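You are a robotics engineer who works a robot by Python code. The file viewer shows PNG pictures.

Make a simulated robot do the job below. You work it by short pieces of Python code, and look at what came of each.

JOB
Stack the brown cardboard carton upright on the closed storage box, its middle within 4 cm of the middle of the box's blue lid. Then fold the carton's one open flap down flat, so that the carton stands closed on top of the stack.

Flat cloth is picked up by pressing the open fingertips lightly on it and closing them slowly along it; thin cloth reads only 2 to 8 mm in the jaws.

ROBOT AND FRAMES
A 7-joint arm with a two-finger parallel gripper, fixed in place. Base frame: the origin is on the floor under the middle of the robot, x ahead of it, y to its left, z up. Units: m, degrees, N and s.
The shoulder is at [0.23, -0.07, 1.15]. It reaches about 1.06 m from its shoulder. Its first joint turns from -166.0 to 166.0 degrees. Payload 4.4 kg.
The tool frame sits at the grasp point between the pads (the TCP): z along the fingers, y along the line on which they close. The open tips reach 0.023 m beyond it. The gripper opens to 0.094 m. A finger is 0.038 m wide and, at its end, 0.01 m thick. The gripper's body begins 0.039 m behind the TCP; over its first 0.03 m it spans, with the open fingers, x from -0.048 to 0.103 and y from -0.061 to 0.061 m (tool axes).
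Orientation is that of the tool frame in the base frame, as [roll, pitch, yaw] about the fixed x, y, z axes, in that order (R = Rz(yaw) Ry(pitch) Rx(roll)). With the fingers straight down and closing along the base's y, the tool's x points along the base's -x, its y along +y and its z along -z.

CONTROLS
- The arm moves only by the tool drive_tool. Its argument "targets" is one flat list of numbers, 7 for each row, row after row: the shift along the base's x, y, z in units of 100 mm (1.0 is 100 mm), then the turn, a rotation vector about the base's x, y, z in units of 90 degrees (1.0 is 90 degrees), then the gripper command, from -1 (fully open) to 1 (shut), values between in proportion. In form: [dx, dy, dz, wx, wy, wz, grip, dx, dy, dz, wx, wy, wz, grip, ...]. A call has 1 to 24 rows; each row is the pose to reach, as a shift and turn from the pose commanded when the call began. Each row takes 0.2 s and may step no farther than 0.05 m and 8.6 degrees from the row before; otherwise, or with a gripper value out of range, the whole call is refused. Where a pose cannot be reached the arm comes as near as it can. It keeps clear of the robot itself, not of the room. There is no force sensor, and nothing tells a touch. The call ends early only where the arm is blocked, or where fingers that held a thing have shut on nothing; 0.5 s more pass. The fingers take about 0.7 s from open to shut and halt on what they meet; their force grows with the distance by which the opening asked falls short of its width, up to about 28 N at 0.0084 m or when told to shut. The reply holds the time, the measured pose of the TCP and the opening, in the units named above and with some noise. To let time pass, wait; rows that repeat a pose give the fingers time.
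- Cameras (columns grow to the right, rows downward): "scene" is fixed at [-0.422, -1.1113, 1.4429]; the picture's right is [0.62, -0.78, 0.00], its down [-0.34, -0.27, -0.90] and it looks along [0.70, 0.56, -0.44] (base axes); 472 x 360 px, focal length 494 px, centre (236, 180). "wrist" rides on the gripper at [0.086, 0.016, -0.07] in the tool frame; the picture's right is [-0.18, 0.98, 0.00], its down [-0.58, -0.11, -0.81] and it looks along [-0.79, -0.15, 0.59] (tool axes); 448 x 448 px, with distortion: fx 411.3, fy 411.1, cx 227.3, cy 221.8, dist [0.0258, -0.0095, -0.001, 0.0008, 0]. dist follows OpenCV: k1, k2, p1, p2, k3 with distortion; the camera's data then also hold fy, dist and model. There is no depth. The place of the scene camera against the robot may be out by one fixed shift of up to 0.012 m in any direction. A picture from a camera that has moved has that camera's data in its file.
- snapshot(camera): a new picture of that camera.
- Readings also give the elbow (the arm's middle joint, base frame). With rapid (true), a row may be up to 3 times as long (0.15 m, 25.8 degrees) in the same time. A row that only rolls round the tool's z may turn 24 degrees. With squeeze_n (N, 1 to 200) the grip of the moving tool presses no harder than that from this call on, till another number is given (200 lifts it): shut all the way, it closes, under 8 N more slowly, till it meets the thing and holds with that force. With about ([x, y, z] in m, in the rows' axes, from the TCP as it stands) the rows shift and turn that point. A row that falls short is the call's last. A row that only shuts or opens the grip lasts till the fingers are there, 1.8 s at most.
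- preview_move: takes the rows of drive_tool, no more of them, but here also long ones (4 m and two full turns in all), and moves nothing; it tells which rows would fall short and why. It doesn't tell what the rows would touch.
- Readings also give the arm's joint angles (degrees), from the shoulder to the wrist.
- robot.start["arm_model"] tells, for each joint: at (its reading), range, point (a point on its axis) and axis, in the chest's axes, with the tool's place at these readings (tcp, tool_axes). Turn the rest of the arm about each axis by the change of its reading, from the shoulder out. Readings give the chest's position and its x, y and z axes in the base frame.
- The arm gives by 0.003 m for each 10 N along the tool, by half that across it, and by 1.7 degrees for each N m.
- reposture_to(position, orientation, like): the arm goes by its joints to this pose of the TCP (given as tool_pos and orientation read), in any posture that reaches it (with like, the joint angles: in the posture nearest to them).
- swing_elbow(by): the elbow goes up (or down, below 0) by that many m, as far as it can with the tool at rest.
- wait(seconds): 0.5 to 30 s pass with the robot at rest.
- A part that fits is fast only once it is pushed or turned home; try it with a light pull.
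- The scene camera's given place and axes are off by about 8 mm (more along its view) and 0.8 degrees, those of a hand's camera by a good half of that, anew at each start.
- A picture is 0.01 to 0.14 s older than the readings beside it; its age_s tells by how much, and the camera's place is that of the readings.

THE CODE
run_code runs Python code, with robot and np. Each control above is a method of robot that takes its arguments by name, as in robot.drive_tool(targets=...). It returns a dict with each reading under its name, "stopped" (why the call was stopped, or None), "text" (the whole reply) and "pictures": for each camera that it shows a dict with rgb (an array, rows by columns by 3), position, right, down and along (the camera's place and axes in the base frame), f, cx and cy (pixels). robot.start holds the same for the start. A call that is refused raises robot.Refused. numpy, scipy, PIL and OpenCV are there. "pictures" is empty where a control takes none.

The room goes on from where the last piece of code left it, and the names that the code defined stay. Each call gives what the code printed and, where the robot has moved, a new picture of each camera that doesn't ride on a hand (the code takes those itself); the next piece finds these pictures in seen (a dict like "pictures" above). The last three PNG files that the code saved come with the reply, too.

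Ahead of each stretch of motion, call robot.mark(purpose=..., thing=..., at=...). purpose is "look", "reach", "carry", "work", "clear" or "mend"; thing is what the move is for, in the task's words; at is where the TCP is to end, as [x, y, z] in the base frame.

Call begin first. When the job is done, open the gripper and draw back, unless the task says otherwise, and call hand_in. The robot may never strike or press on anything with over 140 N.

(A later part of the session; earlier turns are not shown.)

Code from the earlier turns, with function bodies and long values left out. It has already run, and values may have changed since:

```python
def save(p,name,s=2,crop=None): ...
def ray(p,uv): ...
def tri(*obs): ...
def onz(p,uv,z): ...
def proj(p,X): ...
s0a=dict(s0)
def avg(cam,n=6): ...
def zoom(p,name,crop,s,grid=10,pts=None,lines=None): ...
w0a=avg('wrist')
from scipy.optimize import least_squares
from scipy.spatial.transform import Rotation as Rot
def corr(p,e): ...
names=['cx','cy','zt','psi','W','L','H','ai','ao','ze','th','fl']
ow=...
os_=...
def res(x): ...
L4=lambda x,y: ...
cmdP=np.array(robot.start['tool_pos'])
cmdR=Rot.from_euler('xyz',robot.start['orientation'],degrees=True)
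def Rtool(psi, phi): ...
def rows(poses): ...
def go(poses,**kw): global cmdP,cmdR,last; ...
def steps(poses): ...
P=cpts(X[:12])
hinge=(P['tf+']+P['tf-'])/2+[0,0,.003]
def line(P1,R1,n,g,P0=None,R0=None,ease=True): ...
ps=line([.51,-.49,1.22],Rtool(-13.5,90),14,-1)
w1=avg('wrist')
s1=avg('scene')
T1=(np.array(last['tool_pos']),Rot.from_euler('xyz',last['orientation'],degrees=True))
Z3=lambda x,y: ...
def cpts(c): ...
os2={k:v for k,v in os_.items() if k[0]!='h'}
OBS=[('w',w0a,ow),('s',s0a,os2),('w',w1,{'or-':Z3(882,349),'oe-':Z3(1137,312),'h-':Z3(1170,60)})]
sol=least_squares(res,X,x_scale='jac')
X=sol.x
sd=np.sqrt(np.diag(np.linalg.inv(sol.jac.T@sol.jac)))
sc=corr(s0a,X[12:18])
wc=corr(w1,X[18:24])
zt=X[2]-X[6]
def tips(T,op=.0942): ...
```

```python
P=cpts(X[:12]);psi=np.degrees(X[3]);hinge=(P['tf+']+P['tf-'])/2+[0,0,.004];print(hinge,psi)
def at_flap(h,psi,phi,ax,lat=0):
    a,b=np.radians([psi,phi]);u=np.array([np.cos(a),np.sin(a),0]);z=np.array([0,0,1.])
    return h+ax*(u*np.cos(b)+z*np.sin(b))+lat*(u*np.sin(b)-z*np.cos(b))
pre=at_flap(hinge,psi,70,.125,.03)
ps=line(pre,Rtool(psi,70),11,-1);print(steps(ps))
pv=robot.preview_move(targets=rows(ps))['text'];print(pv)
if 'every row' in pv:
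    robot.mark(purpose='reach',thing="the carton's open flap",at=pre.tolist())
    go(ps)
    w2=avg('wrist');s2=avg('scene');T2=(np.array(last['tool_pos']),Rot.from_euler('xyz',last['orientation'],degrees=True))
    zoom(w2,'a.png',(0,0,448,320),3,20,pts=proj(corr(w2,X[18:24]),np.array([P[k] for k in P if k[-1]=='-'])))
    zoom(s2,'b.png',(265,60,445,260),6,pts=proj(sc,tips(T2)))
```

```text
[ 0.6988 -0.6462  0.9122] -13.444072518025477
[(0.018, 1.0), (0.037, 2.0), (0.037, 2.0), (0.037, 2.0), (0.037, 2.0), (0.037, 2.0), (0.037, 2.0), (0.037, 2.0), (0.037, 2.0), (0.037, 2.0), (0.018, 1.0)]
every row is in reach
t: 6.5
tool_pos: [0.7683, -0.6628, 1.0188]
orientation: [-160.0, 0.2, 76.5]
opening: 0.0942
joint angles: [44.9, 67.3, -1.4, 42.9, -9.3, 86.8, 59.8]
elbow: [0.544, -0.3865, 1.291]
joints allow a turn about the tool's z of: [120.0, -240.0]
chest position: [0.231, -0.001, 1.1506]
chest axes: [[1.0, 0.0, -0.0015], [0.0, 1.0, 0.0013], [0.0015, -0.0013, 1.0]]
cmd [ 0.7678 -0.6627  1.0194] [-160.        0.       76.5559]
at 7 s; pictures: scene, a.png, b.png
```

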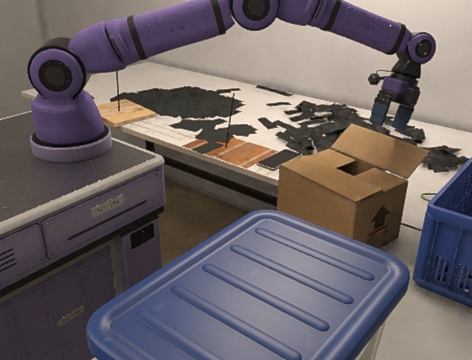

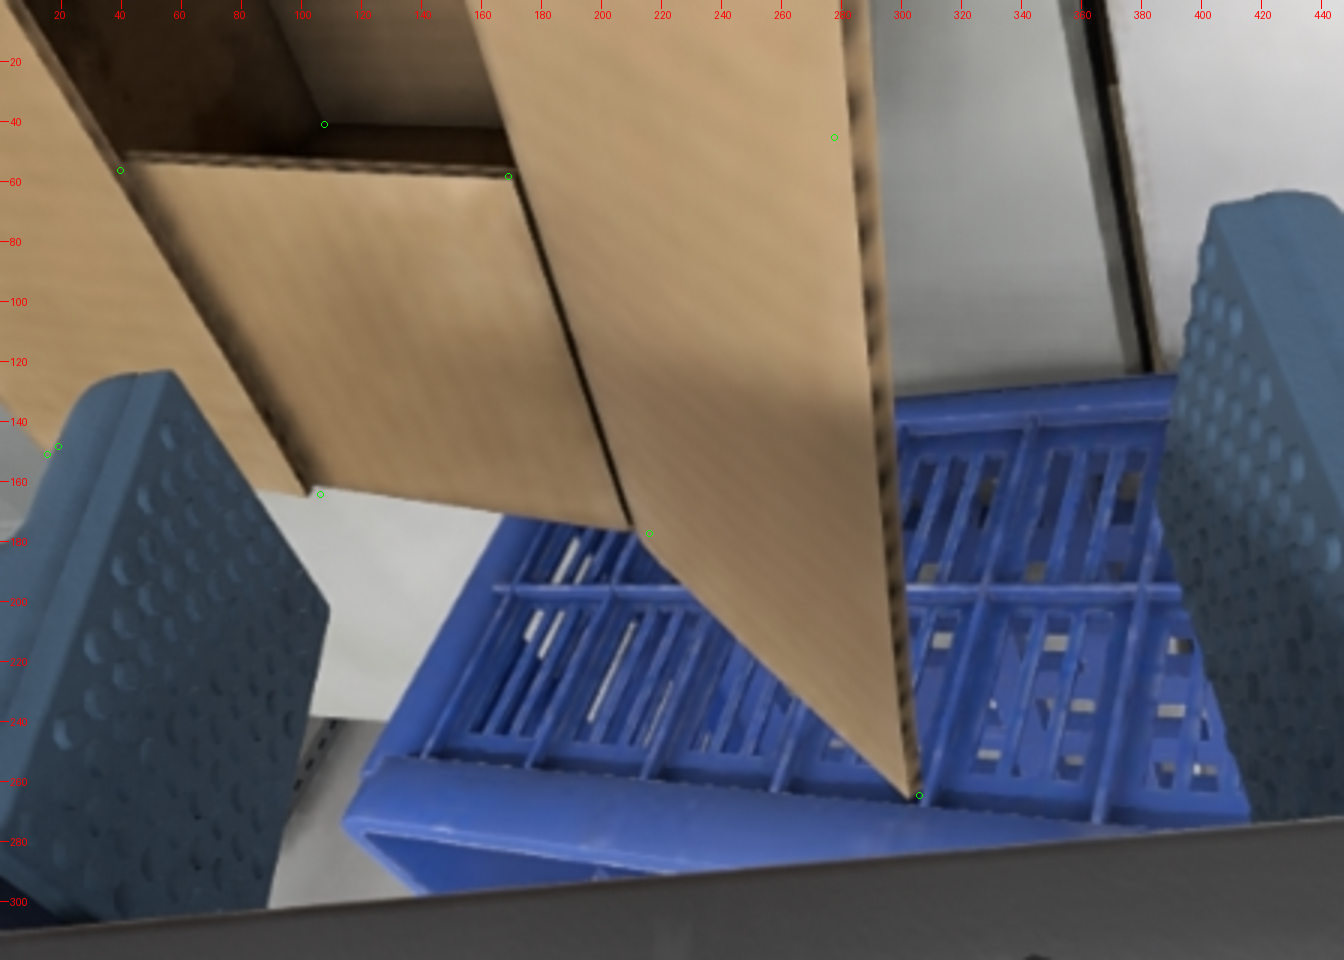

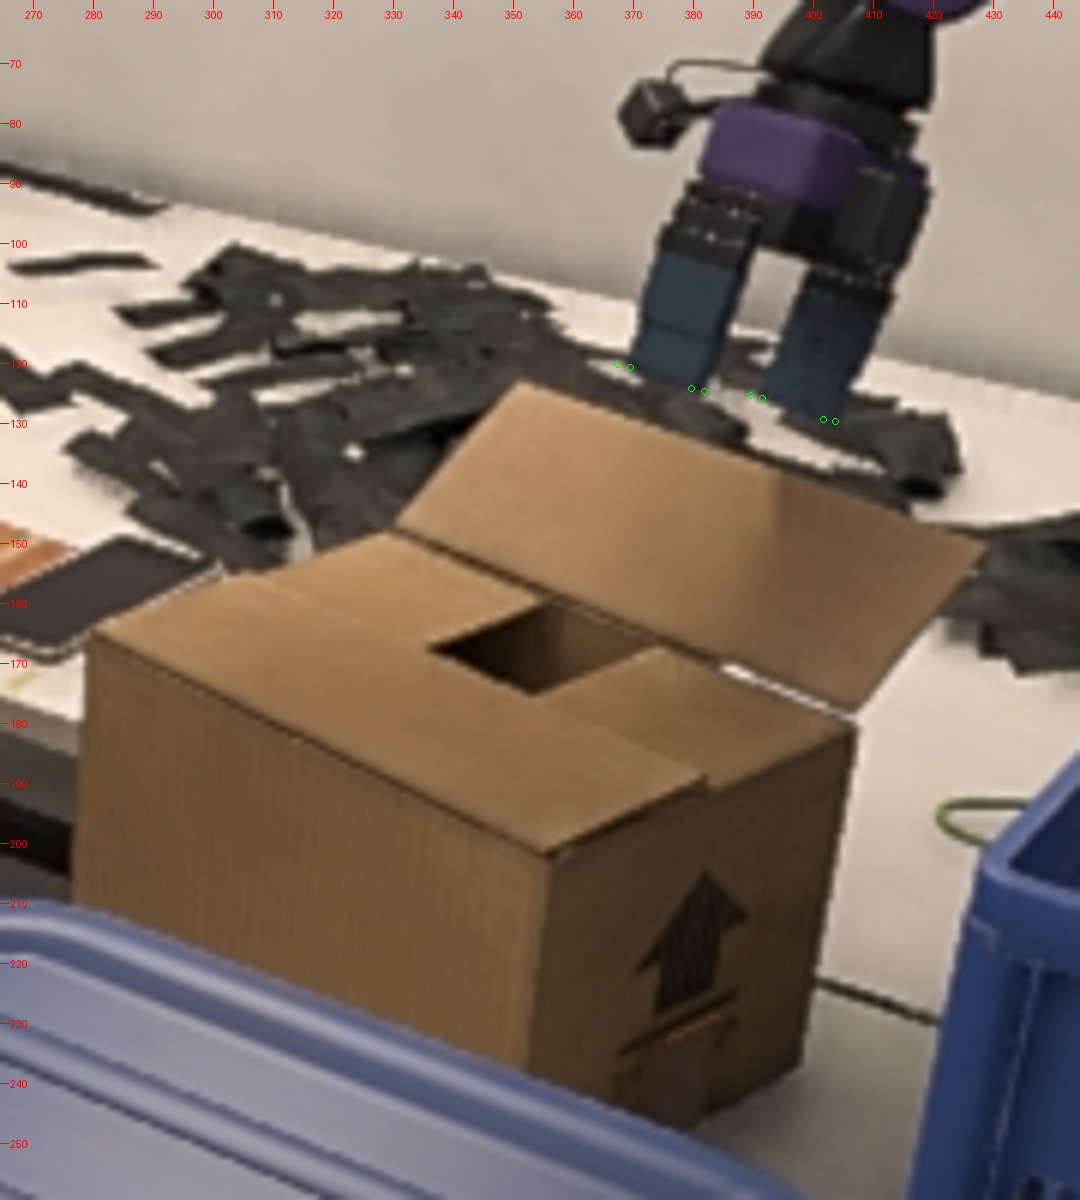

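```python
OBS.append(('w',w2,{'oe-':Z3(308,498),'if-':Z3(514,180),'tip-':Z3(915,796),'tf-':Z3(642,531)}))
sol=least_squares(res,X,x_scale='jac',loss='soft_l1');X=sol.x
sd=np.sqrt(np.diag(np.linalg.inv(sol.jac.T@sol.jac)))
for n,a,b in zip(names,X,sd):print(n,round(a,4),round(b,4))
print(X[12:],sol.cost);print(sol.fun.round(1))
print(proj(corr(w2,X[18:24]),tips(T2)));print(proj(w2,tips(T2)))
P=cpts(X[:12]);print((P['tf+']+P['tf-'])/2,(P['tip+']+P['tip-'])/2)
print('tip in tool',T2[1].inv().apply((P['tip+']+P['tip-'])/2-T2[0]),'hinge',T2[1].inv().apply((P['tf+']+P['tf-'])/2-T2[0]))
```

```text
cx 0.6076 0.0014
cy -0.6243 0.0008
zt 0.9105 0.0028
psi -0.2369 0.0044
W 0.1874 0.0013
L 0.248 0.0015
H 0.16 0.0017
ai 0.0942 0.0007
ao 0.0942 0.0007
ze 0.0065 0.0007
th 0.5982 0.0097
fl 0.0943 0.0009
[ 0.0019  0.0033  0.0122 -0.0064  0.001  -0.0026 -0.0002  0.0005 -0.0032
 -0.0004 -0.0005  0.0034] 22.1397616411621
[-0.4  0.5  0.7 -0.8  0.7 -0.3 -0.2 -0.2  1.7  1.1 -1.7 -0.1 -3.9 -0.2
  0.  -0.1  0.5  0.7 -0.4  0.5 -0.5  0.3  0.1 -0.8  0.6  0.5 -1.  -0.8
 -0.3  0.5 -0.3  0.5  1.4 -0.2 -0.  -0.6  1.2  0.1  0.4 -1.5 -0.3 -1.1
 -0.2  4.7  0.5 -0.3 -2.8 -0.2  0.   0.   3.2  0.8  0.2  0.4  1.5 -0.7
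  0.1 -0.3 -0.1  0.2 -1.1 -0.1 -0.1  0.7]
[[ 81.625  204.8221]
 [106.9622 201.624 ]
 [371.7601 167.6468]
 [403.3874 163.5242]
 [ 21.525  126.4062]
 [ 52.5988 121.5455]
 [385.5357  67.2998]
 [426.5289  60.3644]]
[[ 77.6254 205.5389]
 [103.5028 202.3711]
 [374.4346 168.6351]
 [406.8718 164.5297]
 [ 15.1613 125.0251]
 [ 47.0517 120.1383]
 [389.7732  65.3298]
 [432.1356  58.2828]]
[ 0.6986 -0.6463  0.9105] [ 0.7744 -0.6646  0.9665]
tip in tool [-0.0002  0.0238  0.0469] hinge [ 0.0001 -0.0302  0.1263]
at 7 s; pictures: none, as the robot has not moved
```

```python
psi=np.degrees(X[3]);hinge=np.array([.698,-.6461,.914]);R=Rtool(psi,70)
G=lambda op:1-2*op/.0942
seq=[(.113,.029,.0942),(.092,.026,.0942),(.072,.022,.0942),(.059,.016,.0942),(.054,.009,.0942),(.056,.004,.086),(.060,.001,.072),(.063,0,.056),(.066,0,.04),(.067,0,.026),(.068,0,.014),(.068,0,0)]
ps=[(at_flap(hinge,psi,70,a,l),R,G(o)) for a,l,o in seq];print(steps(ps))
robot.mark(purpose='reach',thing="the carton's open flap",at=ps[-1][0].tolist())
go(ps)
def look():
    return avg('wrist',4),avg('scene',4),(np.array(last['tool_pos']),Rot.from_euler('xyz',last['orientation'],degrees=True))
w3,s3,T3=look();sc=corr(s0a,X[12:18])
zoom(w3,'a.png',(0,0,448,320),3,20,pts=proj(corr(w3,X[18:24]),np.array([P[k] for k in P if k[-1]=='-'])))
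zoom(s3,'b.png',(265,60,445,260),6,pts=proj(sc,np.array(list(P.values()))))
```

```text
[(0.011, 0.1), (0.021, 0.0), (0.02, 0.0), (0.014, 0.0), (0.009, 0.0), (0.005, 0.0), (0.005, 0.0), (0.003, 0.0), (0.003, 0.0), (0.001, 0.0), (0.001, 0.0), (0.0, 0.0)]
t: 9.6
tool_pos: [0.7193, -0.6526, 0.9817]
orientation: [-159.6, 0.1, 76.6]
opening: 0.0023
joint angles: [46.2, 62.6, -2.5, 58.6, -9.5, 75.9, 59.5]
elbow: [0.5283, -0.3818, 1.3282]
joints allow a turn about the tool's z of: [140.0, -250.0]
chest position: [0.2308, -0.0009, 1.1506]
chest axes: [[1.0, 0.0, -0.0012], [0.0, 1.0, 0.0011], [0.0012, -0.0011, 1.0]]
cmd [ 0.7206 -0.6516  0.9779] [-160.        0.       76.4251]
at 10 s; pictures: scene, a.png, b.png
```

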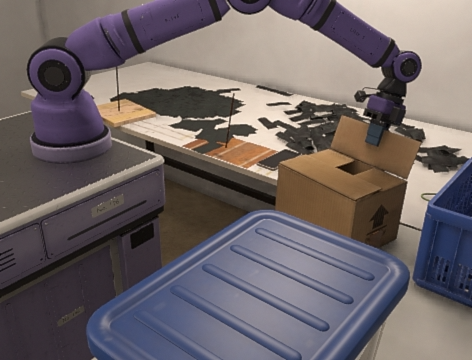

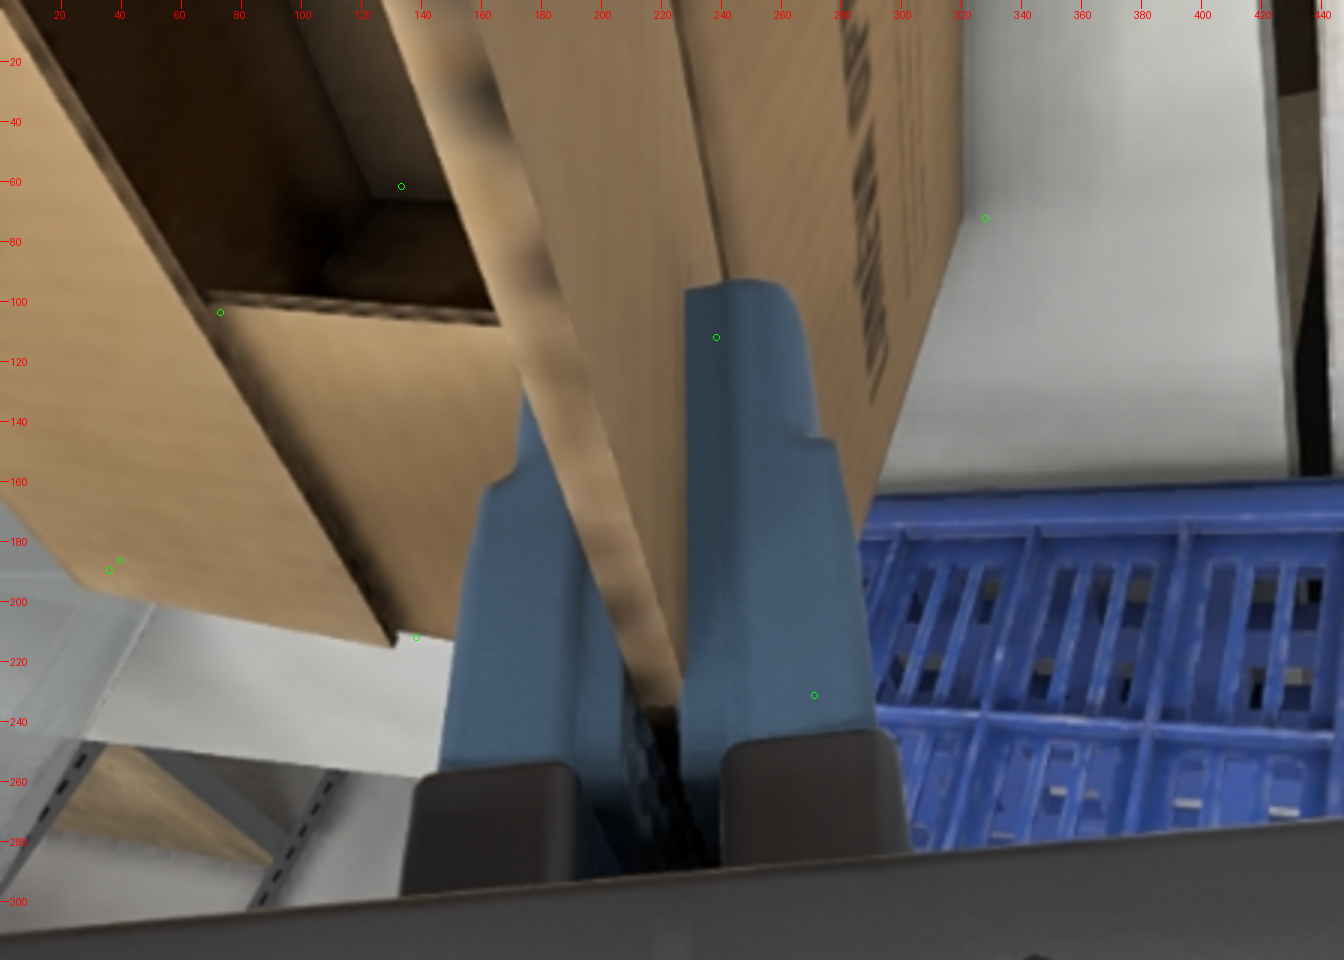

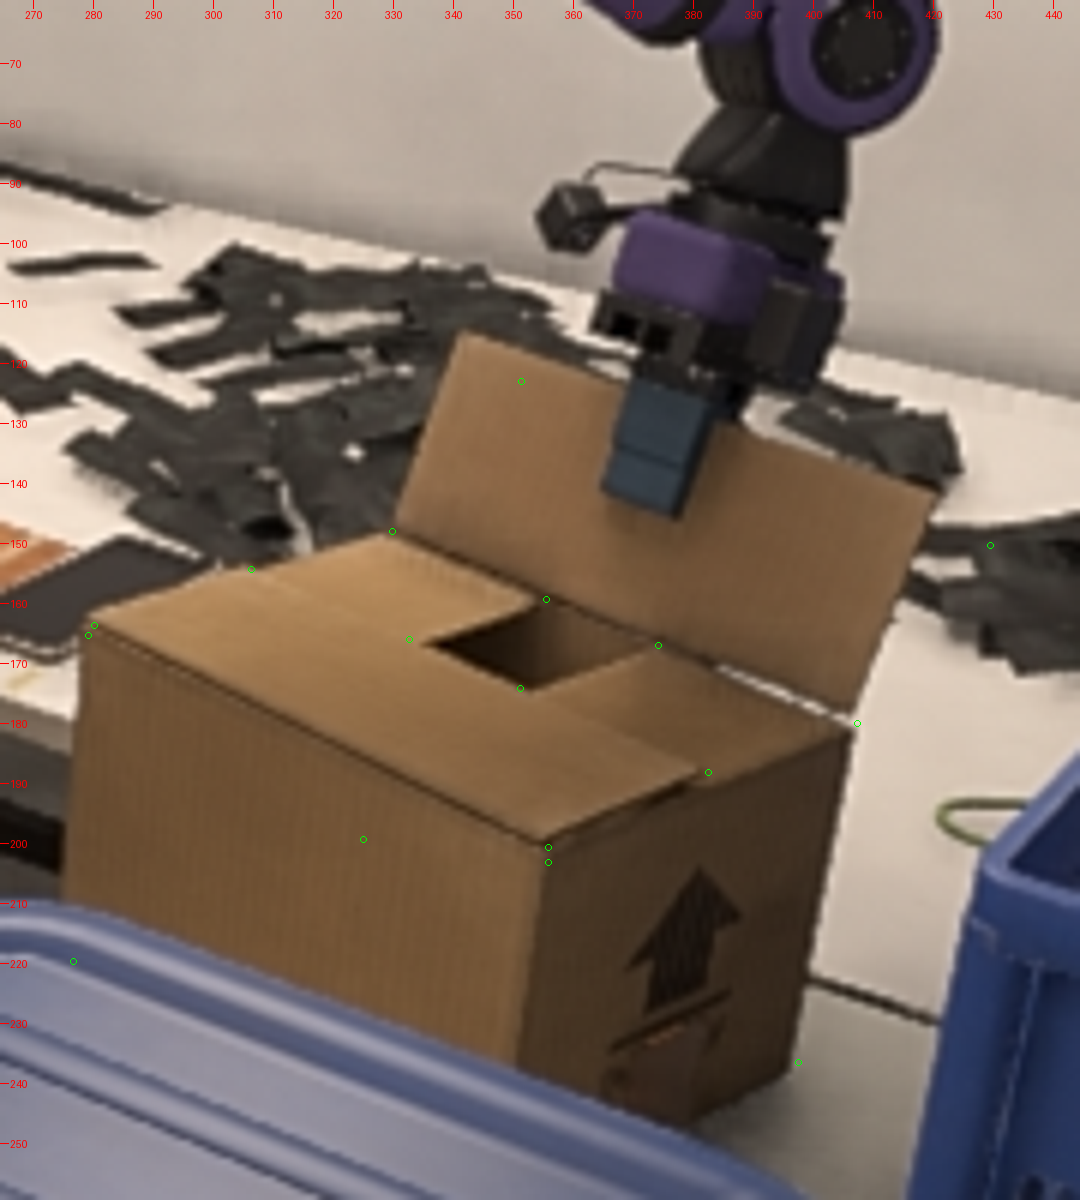

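```python
AX=.073
def uvec(psi): a=np.radians(psi);return np.array([np.cos(a),np.sin(a),0])
ez=np.array([0,0,1.])
h0=T3[0]+T3[1].apply([0,0,AX]);print(h0)
def arc(t): # hinge offset from near-bottom pivot at tilt t
    t=np.radians(t);return .187*np.cos(t)-.164*np.sin(t),.187*np.sin(t)+.164*np.cos(t)
piv0=h0-.187*uvec(psi)-.164*ez
ps=[(at_flap(piv0+arc(t)[0]*uvec(psi)+arc(t)[1]*ez,psi,70,AX),Rtool(psi,70),1) for t in (1,4,8,12,16,18)]
print(steps(ps))
robot.mark(purpose='carry',thing="the brown cardboard carton",at=ps[-1][0].tolist())
go(ps)
w4,s4,T4=look()
zoom(w4,'a.png',(0,0,448,320),3,20)
zoom(s4,'b.png',(235,50,445,260),5,pts=proj(sc,np.array(list(P.values()))))
```

```text
[ 0.6945 -0.6468  0.9133]
[(0.009, 0.0), (0.013, 0.0), (0.017, 0.0), (0.017, 0.0), (0.017, 0.0), (0.009, 0.0)]
t: 11.2
tool_pos: [0.6597, -0.6394, 1.0316]
orientation: [-159.9, 0.1, 76.6]
opening: 0.0023
joint angles: [49.0, 52.5, -1.9, 72.3, -11.0, 71.7, 58.0]
elbow: [0.4884, -0.3671, 1.4007]
joints allow a turn about the tool's z of: [150.0, -260.0]
chest position: [0.231, -0.001, 1.1506]
chest axes: [[1.0, 0.0, -0.0014], [0.0, 1.0, 0.0012], [0.0014, -0.0012, 1.0]]
cmd [ 0.6606 -0.6386  1.0316] [-160.        0.       76.4251]
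at 11 s; pictures: scene, a.png, b.png
```

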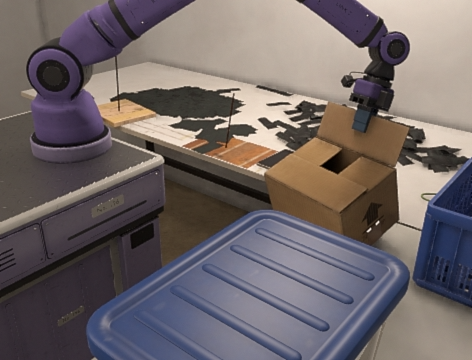

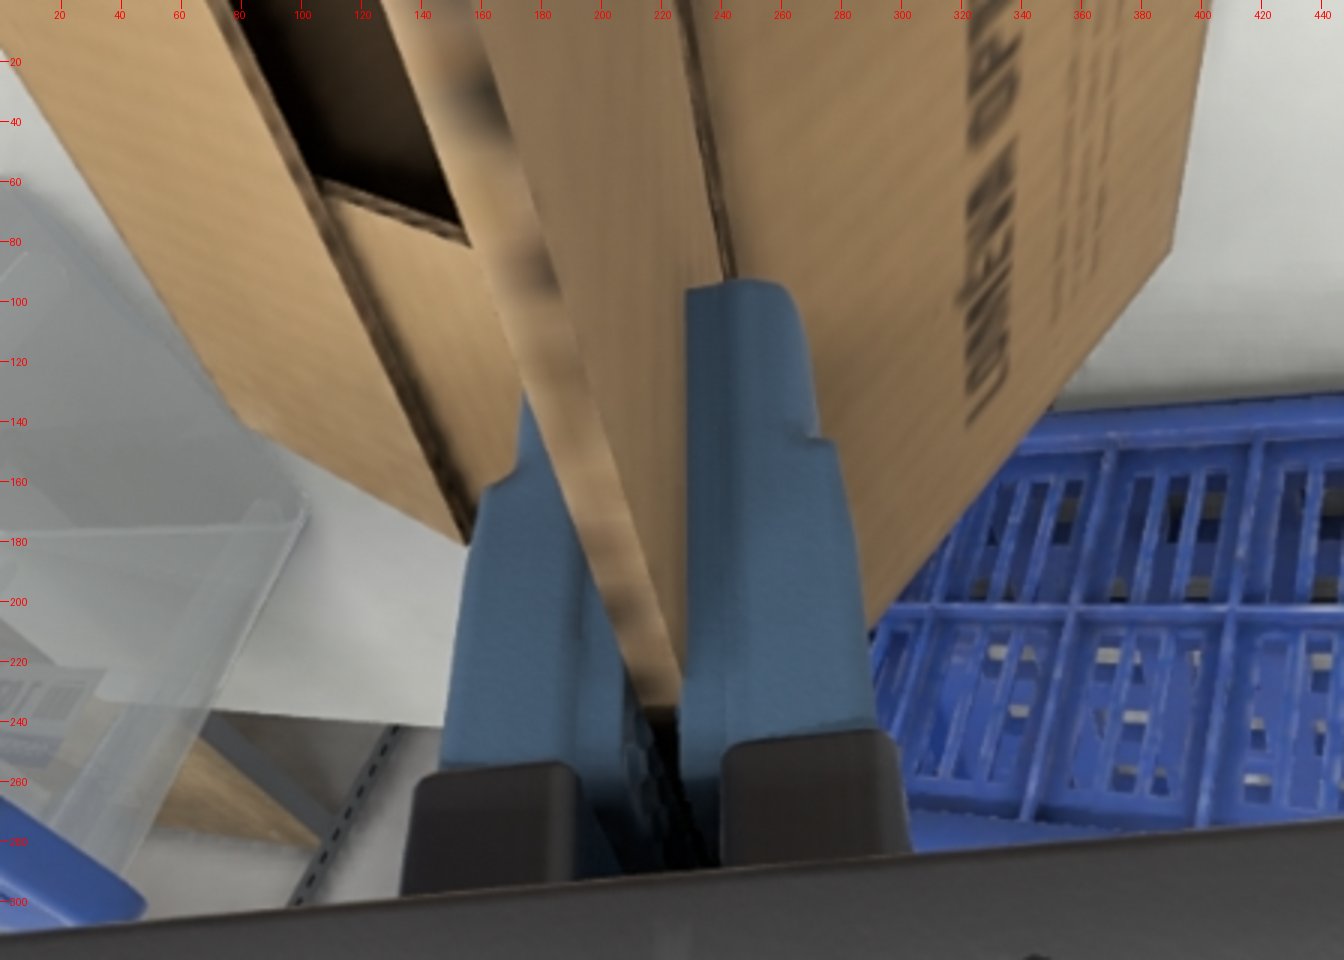

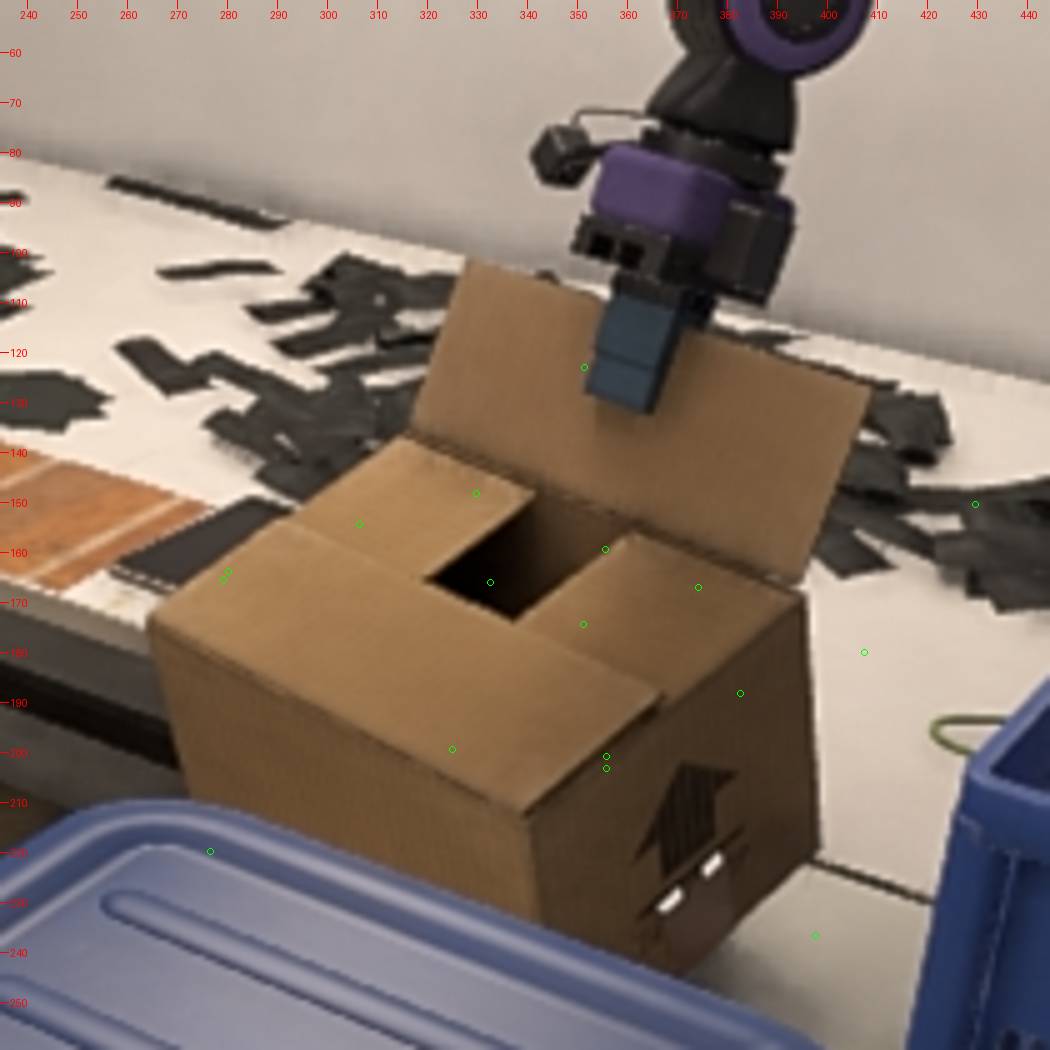

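```python
from scipy.interpolate import CubicSpline,PchipInterpolator
def hp(h,ps_,phi,g=1): return (at_flap(np.array(h,float),ps_,phi,AX),Rtool(ps_,phi),g)
A=lambda t:piv0+arc(t)[0]*uvec(psi)+arc(t)[1]*ez
K=[(A(20),psi,71),(A(24),psi,74),(A(29)+[0,0,.002],psi,78),(A(33)+[0,0,.008],psi,82),(A(36)+[0,0,.022],psi,85),(A(38)+[0,0,.044],psi,88)]
b=K[-1][0];print(b)
for dx,dy,z,dp in [(-.006,0,1.062,-1),(-.013,-.002,1.094,-3),(-.022,-.005,1.128,-5),(-.033,-.009,1.162,-8),(-.047,-.015,1.194,-11),(-.063,-.022,1.221,-14),(-.078,-.029,1.240,-17),(-.087,-.033,1.249,-18.5)]:
    K.append((np.array([b[0]+dx,b[1]+dy,z]),psi+dp,90))
ps=[hp(*k) for k in K];print(steps(ps))
pv=robot.preview_move(targets=rows(ps))['text'];print(pv)
if 'every row' in pv:
    robot.mark(purpose='carry',thing="the brown cardboard carton",at=ps[-1][0].tolist())
    go(ps)
    w5,s5,T5=look();K5=K[-1]
    zoom(w5,'a.png',(0,0,448,320),3,20)
    zoom(s5,'b.png',(170,0,400,200),5)
```

```text
[ 0.5578 -0.6138  1.0376]
[(0.01, 1.0), (0.021, 3.0), (0.028, 4.0), (0.025, 4.0), (0.024, 3.0), (0.027, 3.0), (0.026, 2.2), (0.033, 2.0), (0.035, 2.0), (0.036, 3.0), (0.035, 3.0), (0.032, 3.0), (0.025, 3.0), (0.013, 1.5)]
every row is in reach
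t: 14.4
tool_pos: [0.4705, -0.6482, 1.3236]
orientation: [-179.7, 0.1, 58.0]
opening: 0.0023
joint angles: [65.3, 22.0, -3.0, 83.0, 0.9, 75.0, 53.8]
elbow: [0.3156, -0.266, 1.5668]
joints allow a turn about the tool's z of: [130.0, -270.0]
chest position: [0.2306, -0.0009, 1.1507]
chest axes: [[1.0, 0.0001, -0.001], [-0.0001, 1.0, 0.0011], [0.001, -0.0011, 1.0]]
cmd [ 0.4708 -0.6468  1.322 ] [180.       0.      57.9251]
at 14 s; pictures: scene, a.png, b.png
```

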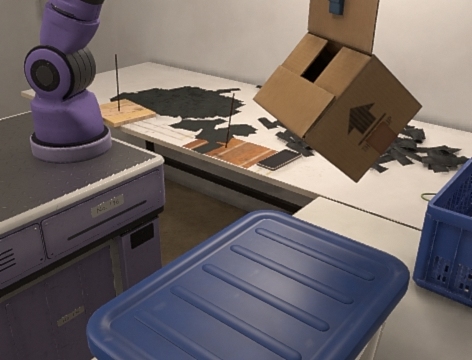

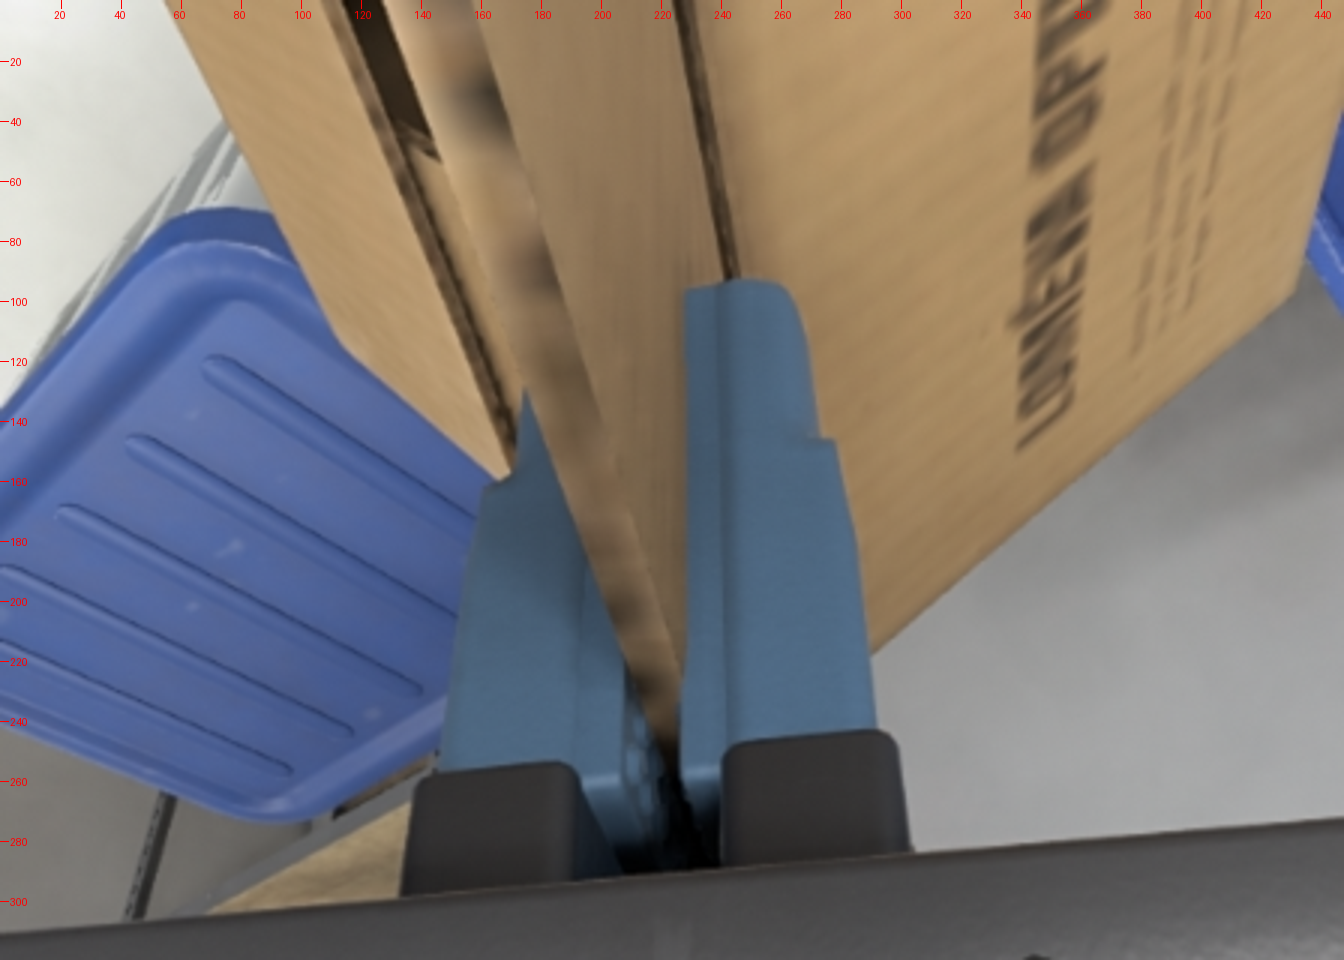

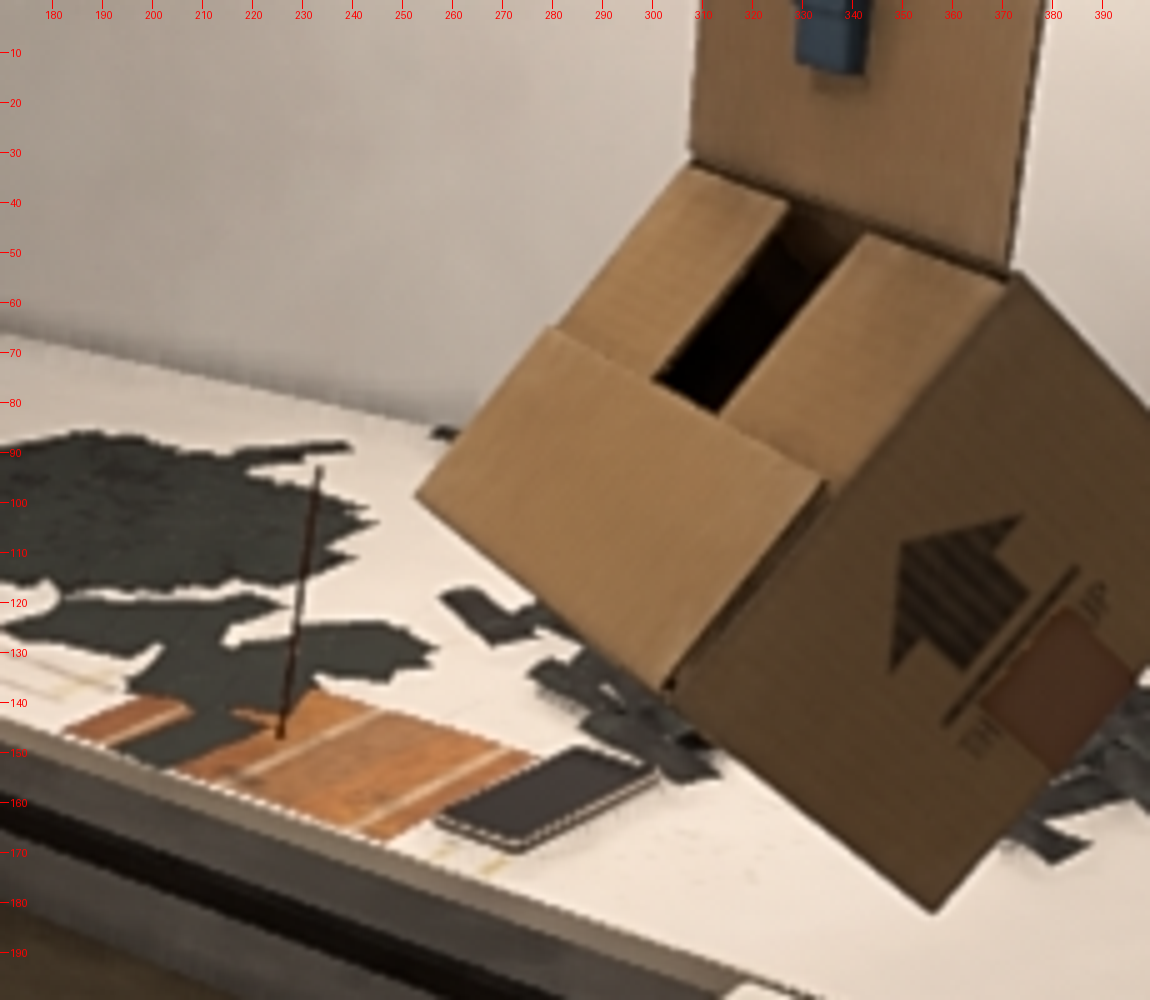

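```python
wc=corr(w5,X[18:24])
pairs=[('r1+',(217,368),(737,143)),('r2+',(139,448),(638,211)),('r3+',(68,516),(528,289)),('r3-',(410,692),(996,526)),('r4-',(343,735),(884,648)),('sc1',(232,549),(715,312)),('sc2',(193,607),(648,403)),('sc3',(373,713),(938,588))]
for n,a,b in pairs: print(n,tri((wc,Z3(*a)),(sc,L4(*b))),tri((w5,Z3(*a)),(s0a,L4(*b))))
W_,L_,H_=X[4],X[5],X[6]
def body(h,ps_,tilt):
    c=X[:12].copy();c[:4]=[-W_/2,0,-.004,0];Q=cpts(c)
    Rr=Rot.from_euler('z',ps_,degrees=True)*Rot.from_euler('y',-tilt,degrees=True)
    return {k:Rr.apply(v)+h for k,v in Q.items() if not k.startswith('tip')}
B5=lambda x,y:(170+x/5-.5,y/5-.5)
o={'bn-':B5(934,915),'tn-':B5(668,700),'tf-':B5(1019,270),'tf+':B5(690,160),'or+':B5(415,495)}
def fitb(obs,x0):
    f=lambda x:np.concatenate([(proj(c,np.array([body(x[:3],x[3],x[4])[k] for k in o]))-np.array(list(o.values()))).ravel() for c,o in obs])
    s=least_squares(f,x0,x_scale='jac');return s.x,s.fun.round(1)
h5=T5[0]+T5[1].apply([0,0,AX]);print(h5,K5)
x,f=fitb([(sc,o),(wc,{'bf-':Z3(1296,292),'or-':Z3(342,345)})],np.r_[h5,K5[1],45]);print(x,f)
Bq=body(x[:3],x[3],x[4]);print(Bq['bn+'],Bq['bn-'])
```

```text
r1+ (array([ 0.1586, -0.7006,  0.9933]), [0.0009, 0.0009]) (array([ 0.162 , -0.6982,  0.9986]), [0.0036, 0.0036])
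r2+ (array([ 0.093 , -0.7008,  0.994 ]), [0.0011, 0.0011]) (array([ 0.0958, -0.6985,  0.9985]), [0.0043, 0.0043])
r3+ (array([ 0.0276, -0.7004,  0.994 ]), [0.0005, 0.0005]) (array([ 0.0297, -0.6983,  0.9977]), [0.0042, 0.0042])
r3- (array([ 0.028 , -0.8974,  0.9938]), [0.0009, 0.0009]) (array([ 0.0311, -0.8956,  0.9954]), [0.002, 0.002])
r4- (array([-0.0371, -0.8975,  0.9943]), [0.001, 0.001]) (array([-0.0349, -0.896 ,  0.9953]), [0.0027, 0.0027])
sc1 (array([ 0.0614, -0.7636,  0.9932]), [0.0022, 0.0022]) (array([ 0.0644, -0.7613,  0.9967]), [0.0049, 0.0049])
sc2 (array([ 0.0063, -0.7751,  0.9929]), [0.0012, 0.0012]) (array([ 0.0087, -0.773 ,  0.9956]), [0.0041, 0.0041])
sc3 (array([-0.0058, -0.8966,  0.9932]), [0.0007, 0.0007]) (array([-0.0032, -0.895 ,  0.9945]), [0.0022, 0.0022])
[ 0.4701 -0.6481  1.2506] (array([ 0.4708, -0.6468,  1.249 ]), np.float64(-32.07491462873612), 90)
[  0.4719  -0.6462   1.2528 -31.9446  49.5289] [ 0.7 -1.1  1.1 -0.2 -0.4  0.5  0.2 -1.1  0.5 -0.2 -1.1 -0.5  0.4 -0.1]
[ 0.5401 -0.5426  1.0039] [ 0.4089 -0.7531  1.0039]
at 14 s; pictures: none, as the robot has not moved
```

```python
n=18;hA=K5[0];hB=np.array([.028,-.706,1.258]);K=[]
for i in range(1,n+1):
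    t=i/n;s=t*t*(3-2*t)
    h=hA+(hB-hA)*s;h[2]+=.038*np.sin(np.pi*t)**1.0;h[1]-=.02*np.sin(np.pi*s)
    K.append((h,K5[1]+(-90-K5[1])*s,90))
ps=[hp(*k) for k in K];print(steps(ps))
print([ (round(body(k[0],k[1],49.5)['bn-'][0],3),round(k[0][2]-.247,3)) for k in K])
pv=robot.preview_move(targets=rows(ps+[hp([.028,-.80,1.225],-90,92),hp([.028,-.85,1.2],-90,98),hp([.028,-.897,1.159],-90,105)]))['text'];print(pv)
if 'every row' in pv:
    robot.mark(purpose='carry',thing="the brown cardboard carton",at=ps[-1][0].tolist())
    go(ps)
    w6,s6,T6=look();K6=K[-1]
    h6=T6[0]+T6[1].apply([0,0,AX]);Bq=body(h6+[0,0,.002],-90,49.5)
    zoom(w6,'a.png',(0,0,448,320),3,20)
    zoom(s6,'b.png',(60,20,440,360),3,20,pts=proj(sc,np.array([Bq[k] for k in Bq if k[0] in 'bt'])))
```

```text
[(0.008, 0.5), (0.013, 1.5), (0.019, 2.3), (0.025, 3.0), (0.029, 3.6), (0.032, 4.1), (0.035, 4.4), (0.037, 4.7), (0.037, 4.8), (0.037, 4.8), (0.036, 4.7), (0.034, 4.4), (0.031, 4.1), (0.028, 3.6), (0.024, 3.0), (0.018, 2.3), (0.013, 1.5), (0.008, 0.5)]
[(np.float64(0.403), np.float64(1.009)), (np.float64(0.389), np.float64(1.015)), (np.float64(0.367), np.float64(1.022)), (np.float64(0.339), np.float64(1.028)), (np.float64(0.305), np.float64(1.033)), (np.float64(0.267), np.float64(1.037)), (np.float64(0.227), np.float64(1.041)), (np.float64(0.185), np.float64(1.043)), (np.float64(0.142), np.float64(1.045)), (np.float64(0.101), np.float64(1.045)), (np.float64(0.061), np.float64(1.044)), (np.float64(0.024), np.float64(1.042)), (np.float64(-0.01), np.float64(1.038)), (np.float64(-0.039), np.float64(1.034)), (np.float64(-0.063), np.float64(1.029)), (np.float64(-0.081), np.float64(1.024)), (np.float64(-0.092), np.float64(1.018)), (np.float64(-0.096), np.float64(1.011))]
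every row is in reach
t: 18.5
tool_pos: [0.0267, -0.7059, 1.3307]
orientation: [-179.9, 0.5, 0.2]
opening: 0.0023
joint angles: [95.2, 28.4, -19.9, 73.3, 9.2, 79.7, 65.4]
elbow: [0.1929, -0.3241, 1.5444]
joints allow a turn about the tool's z of: [140.0, -260.0]
chest position: [0.2307, -0.0017, 1.1502]
chest axes: [[1.0, 0.0, -0.0006], [0.0, 1.0, 0.0013], [0.0006, -0.0013, 1.0]]
cmd [ 0.028 -0.706  1.331] [180.   0.   0.]
at 18 s; pictures: scene, a.png, b.png
```

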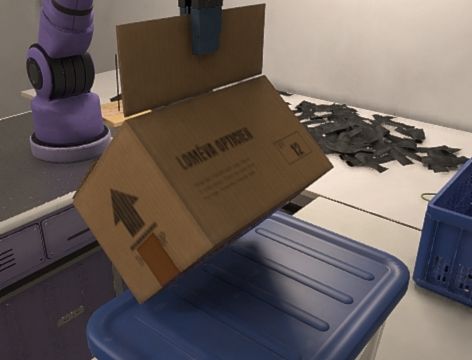

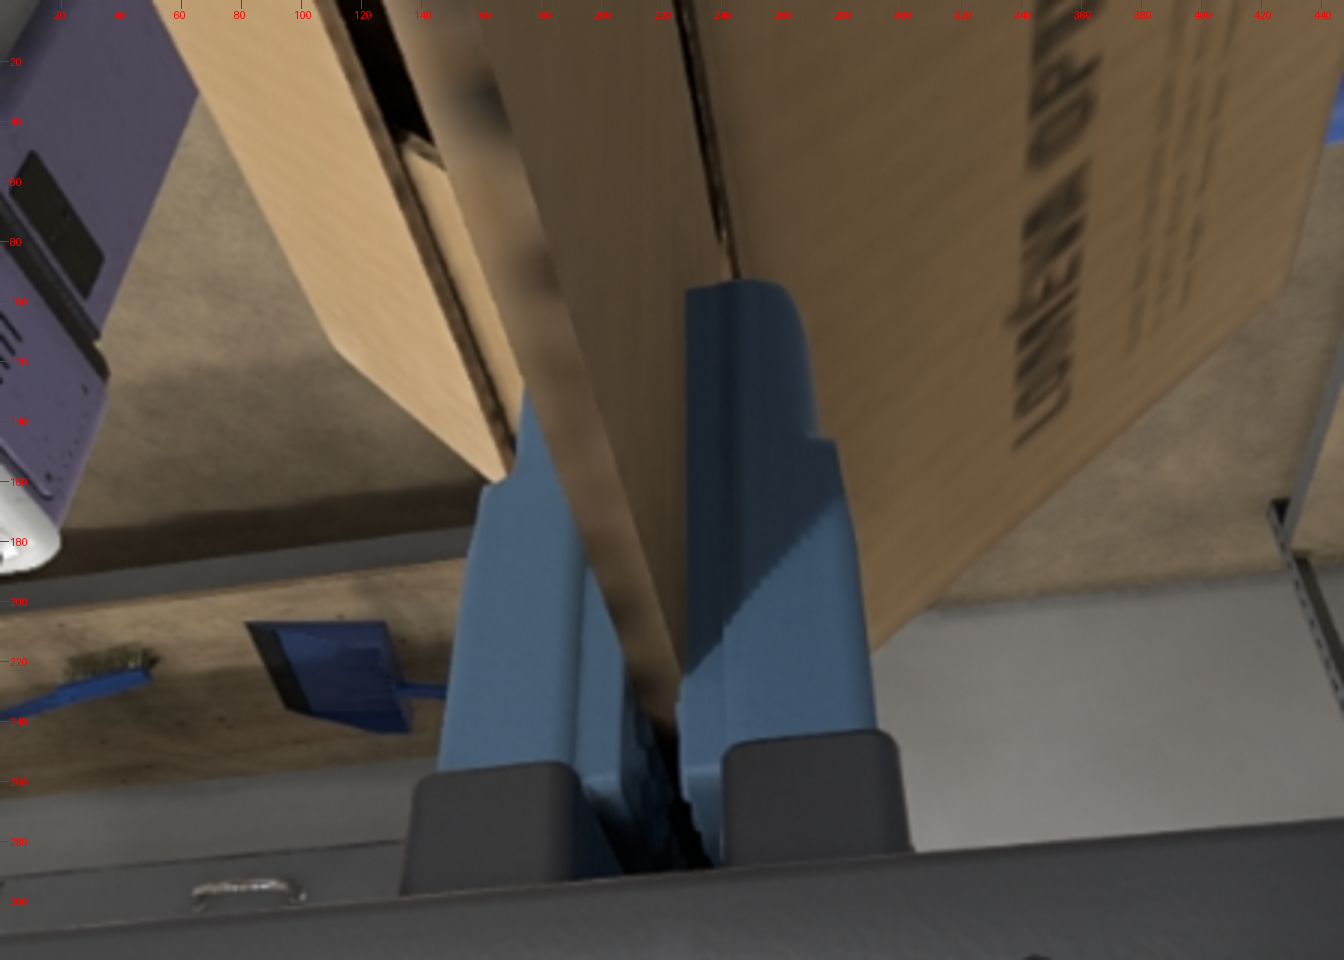

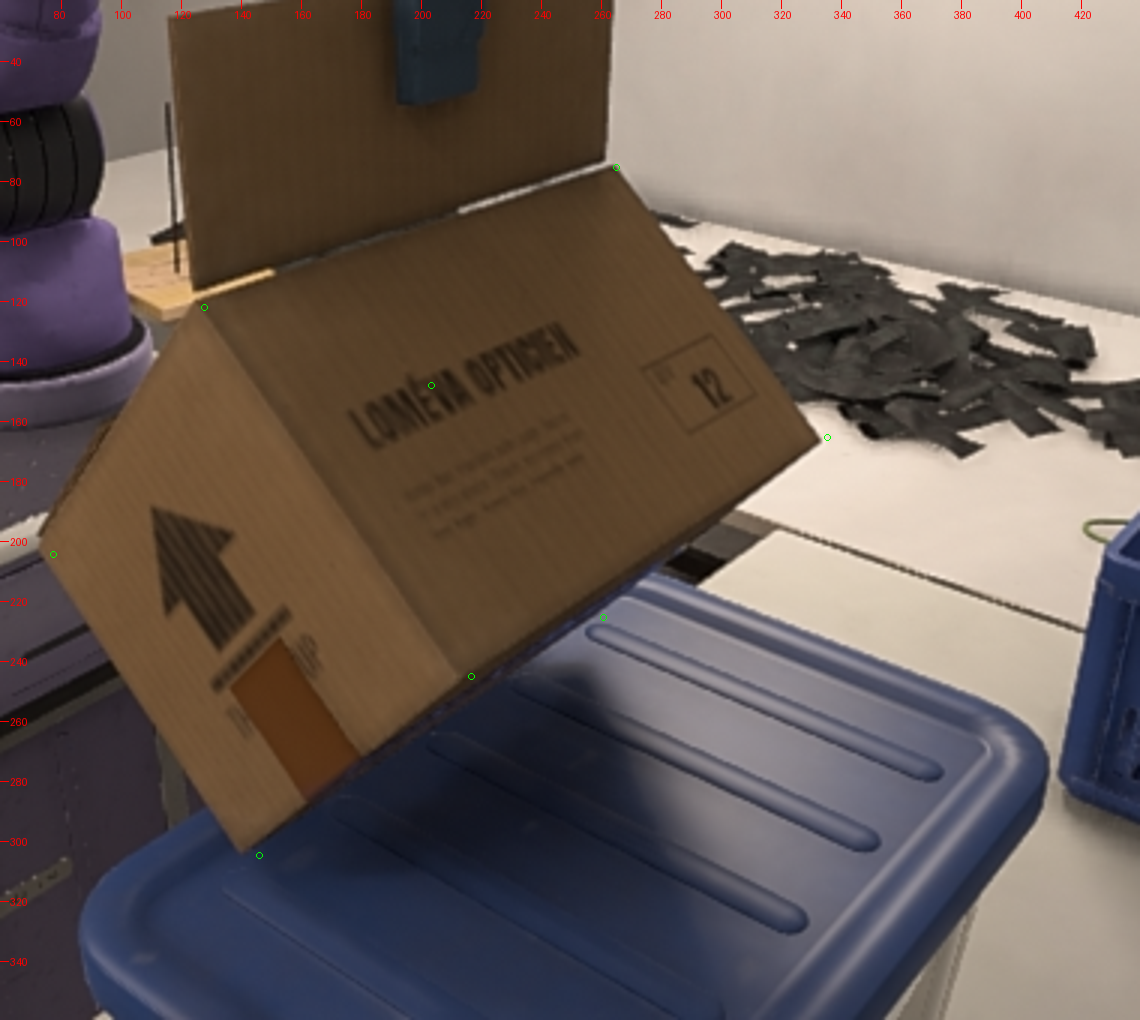

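```python
B3=lambda x,y:(60+x/3-.5,20+y/3-.5)
x,f=fitb([(sc,{'bn-':B3(243,853),'tn-':B3(39,548),'tf-':B3(204,304),'tf+':B3(616,165),'bf+':B3(822,439),'bf-':B3(462,680)})],np.r_[h6,-90,48]);print(h6,x,f)
Bq=body(x[:3],x[3],x[4]);print(Bq['bn+'],Bq['bn-'])
K=[([.029,-.709,1.255],-90,90),([.029,-.713,1.250],-90,90),([.029,-.715,1.245],-90,90),([.029,-.715,1.242],-90,90)]
ps=[hp(*k) for k in K]
robot.mark(purpose='carry',thing="the brown cardboard carton",at=ps[-1][0].tolist())
go(ps)
w7,s7,T7=look()
zoom(s7,'b.png',(60,20,440,360),3,20)
q=dict(s7);q['rgb']=255*(s7['rgb']/255)**.6
zoom(q,'a.png',(110,215,290,345),7)
```

```text
[ 0.0261 -0.7058  1.2577] [  0.0216  -0.7084   1.2628 -89.7794  47.9582] [ 0.7 -0.4  0.6 -0.8 -1.4  0.  -0.5 -0.3 -0.1  0.4  0.7  0.8]
[ 0.1456 -0.7043  1.0139] [-0.1024 -0.7052  1.0139]
t: 19.7
tool_pos: [0.0263, -0.7159, 1.3167]
orientation: [180.0, 0.2, 0.2]
opening: 0.0023
joint angles: [95.1, 29.9, -19.8, 73.0, 9.8, 78.6, 65.4]
elbow: [0.1911, -0.3335, 1.5343]
joints allow a turn about the tool's z of: [130.0, -260.0]
chest position: [0.2307, -0.0016, 1.1502]
chest axes: [[1.0, 0.0, -0.0006], [0.0, 1.0, 0.0012], [0.0006, -0.0012, 1.0]]
cmd [ 0.029 -0.715  1.315] [180.   0.   0.]
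at 20 s; pictures: scene, b.png, a.png
```

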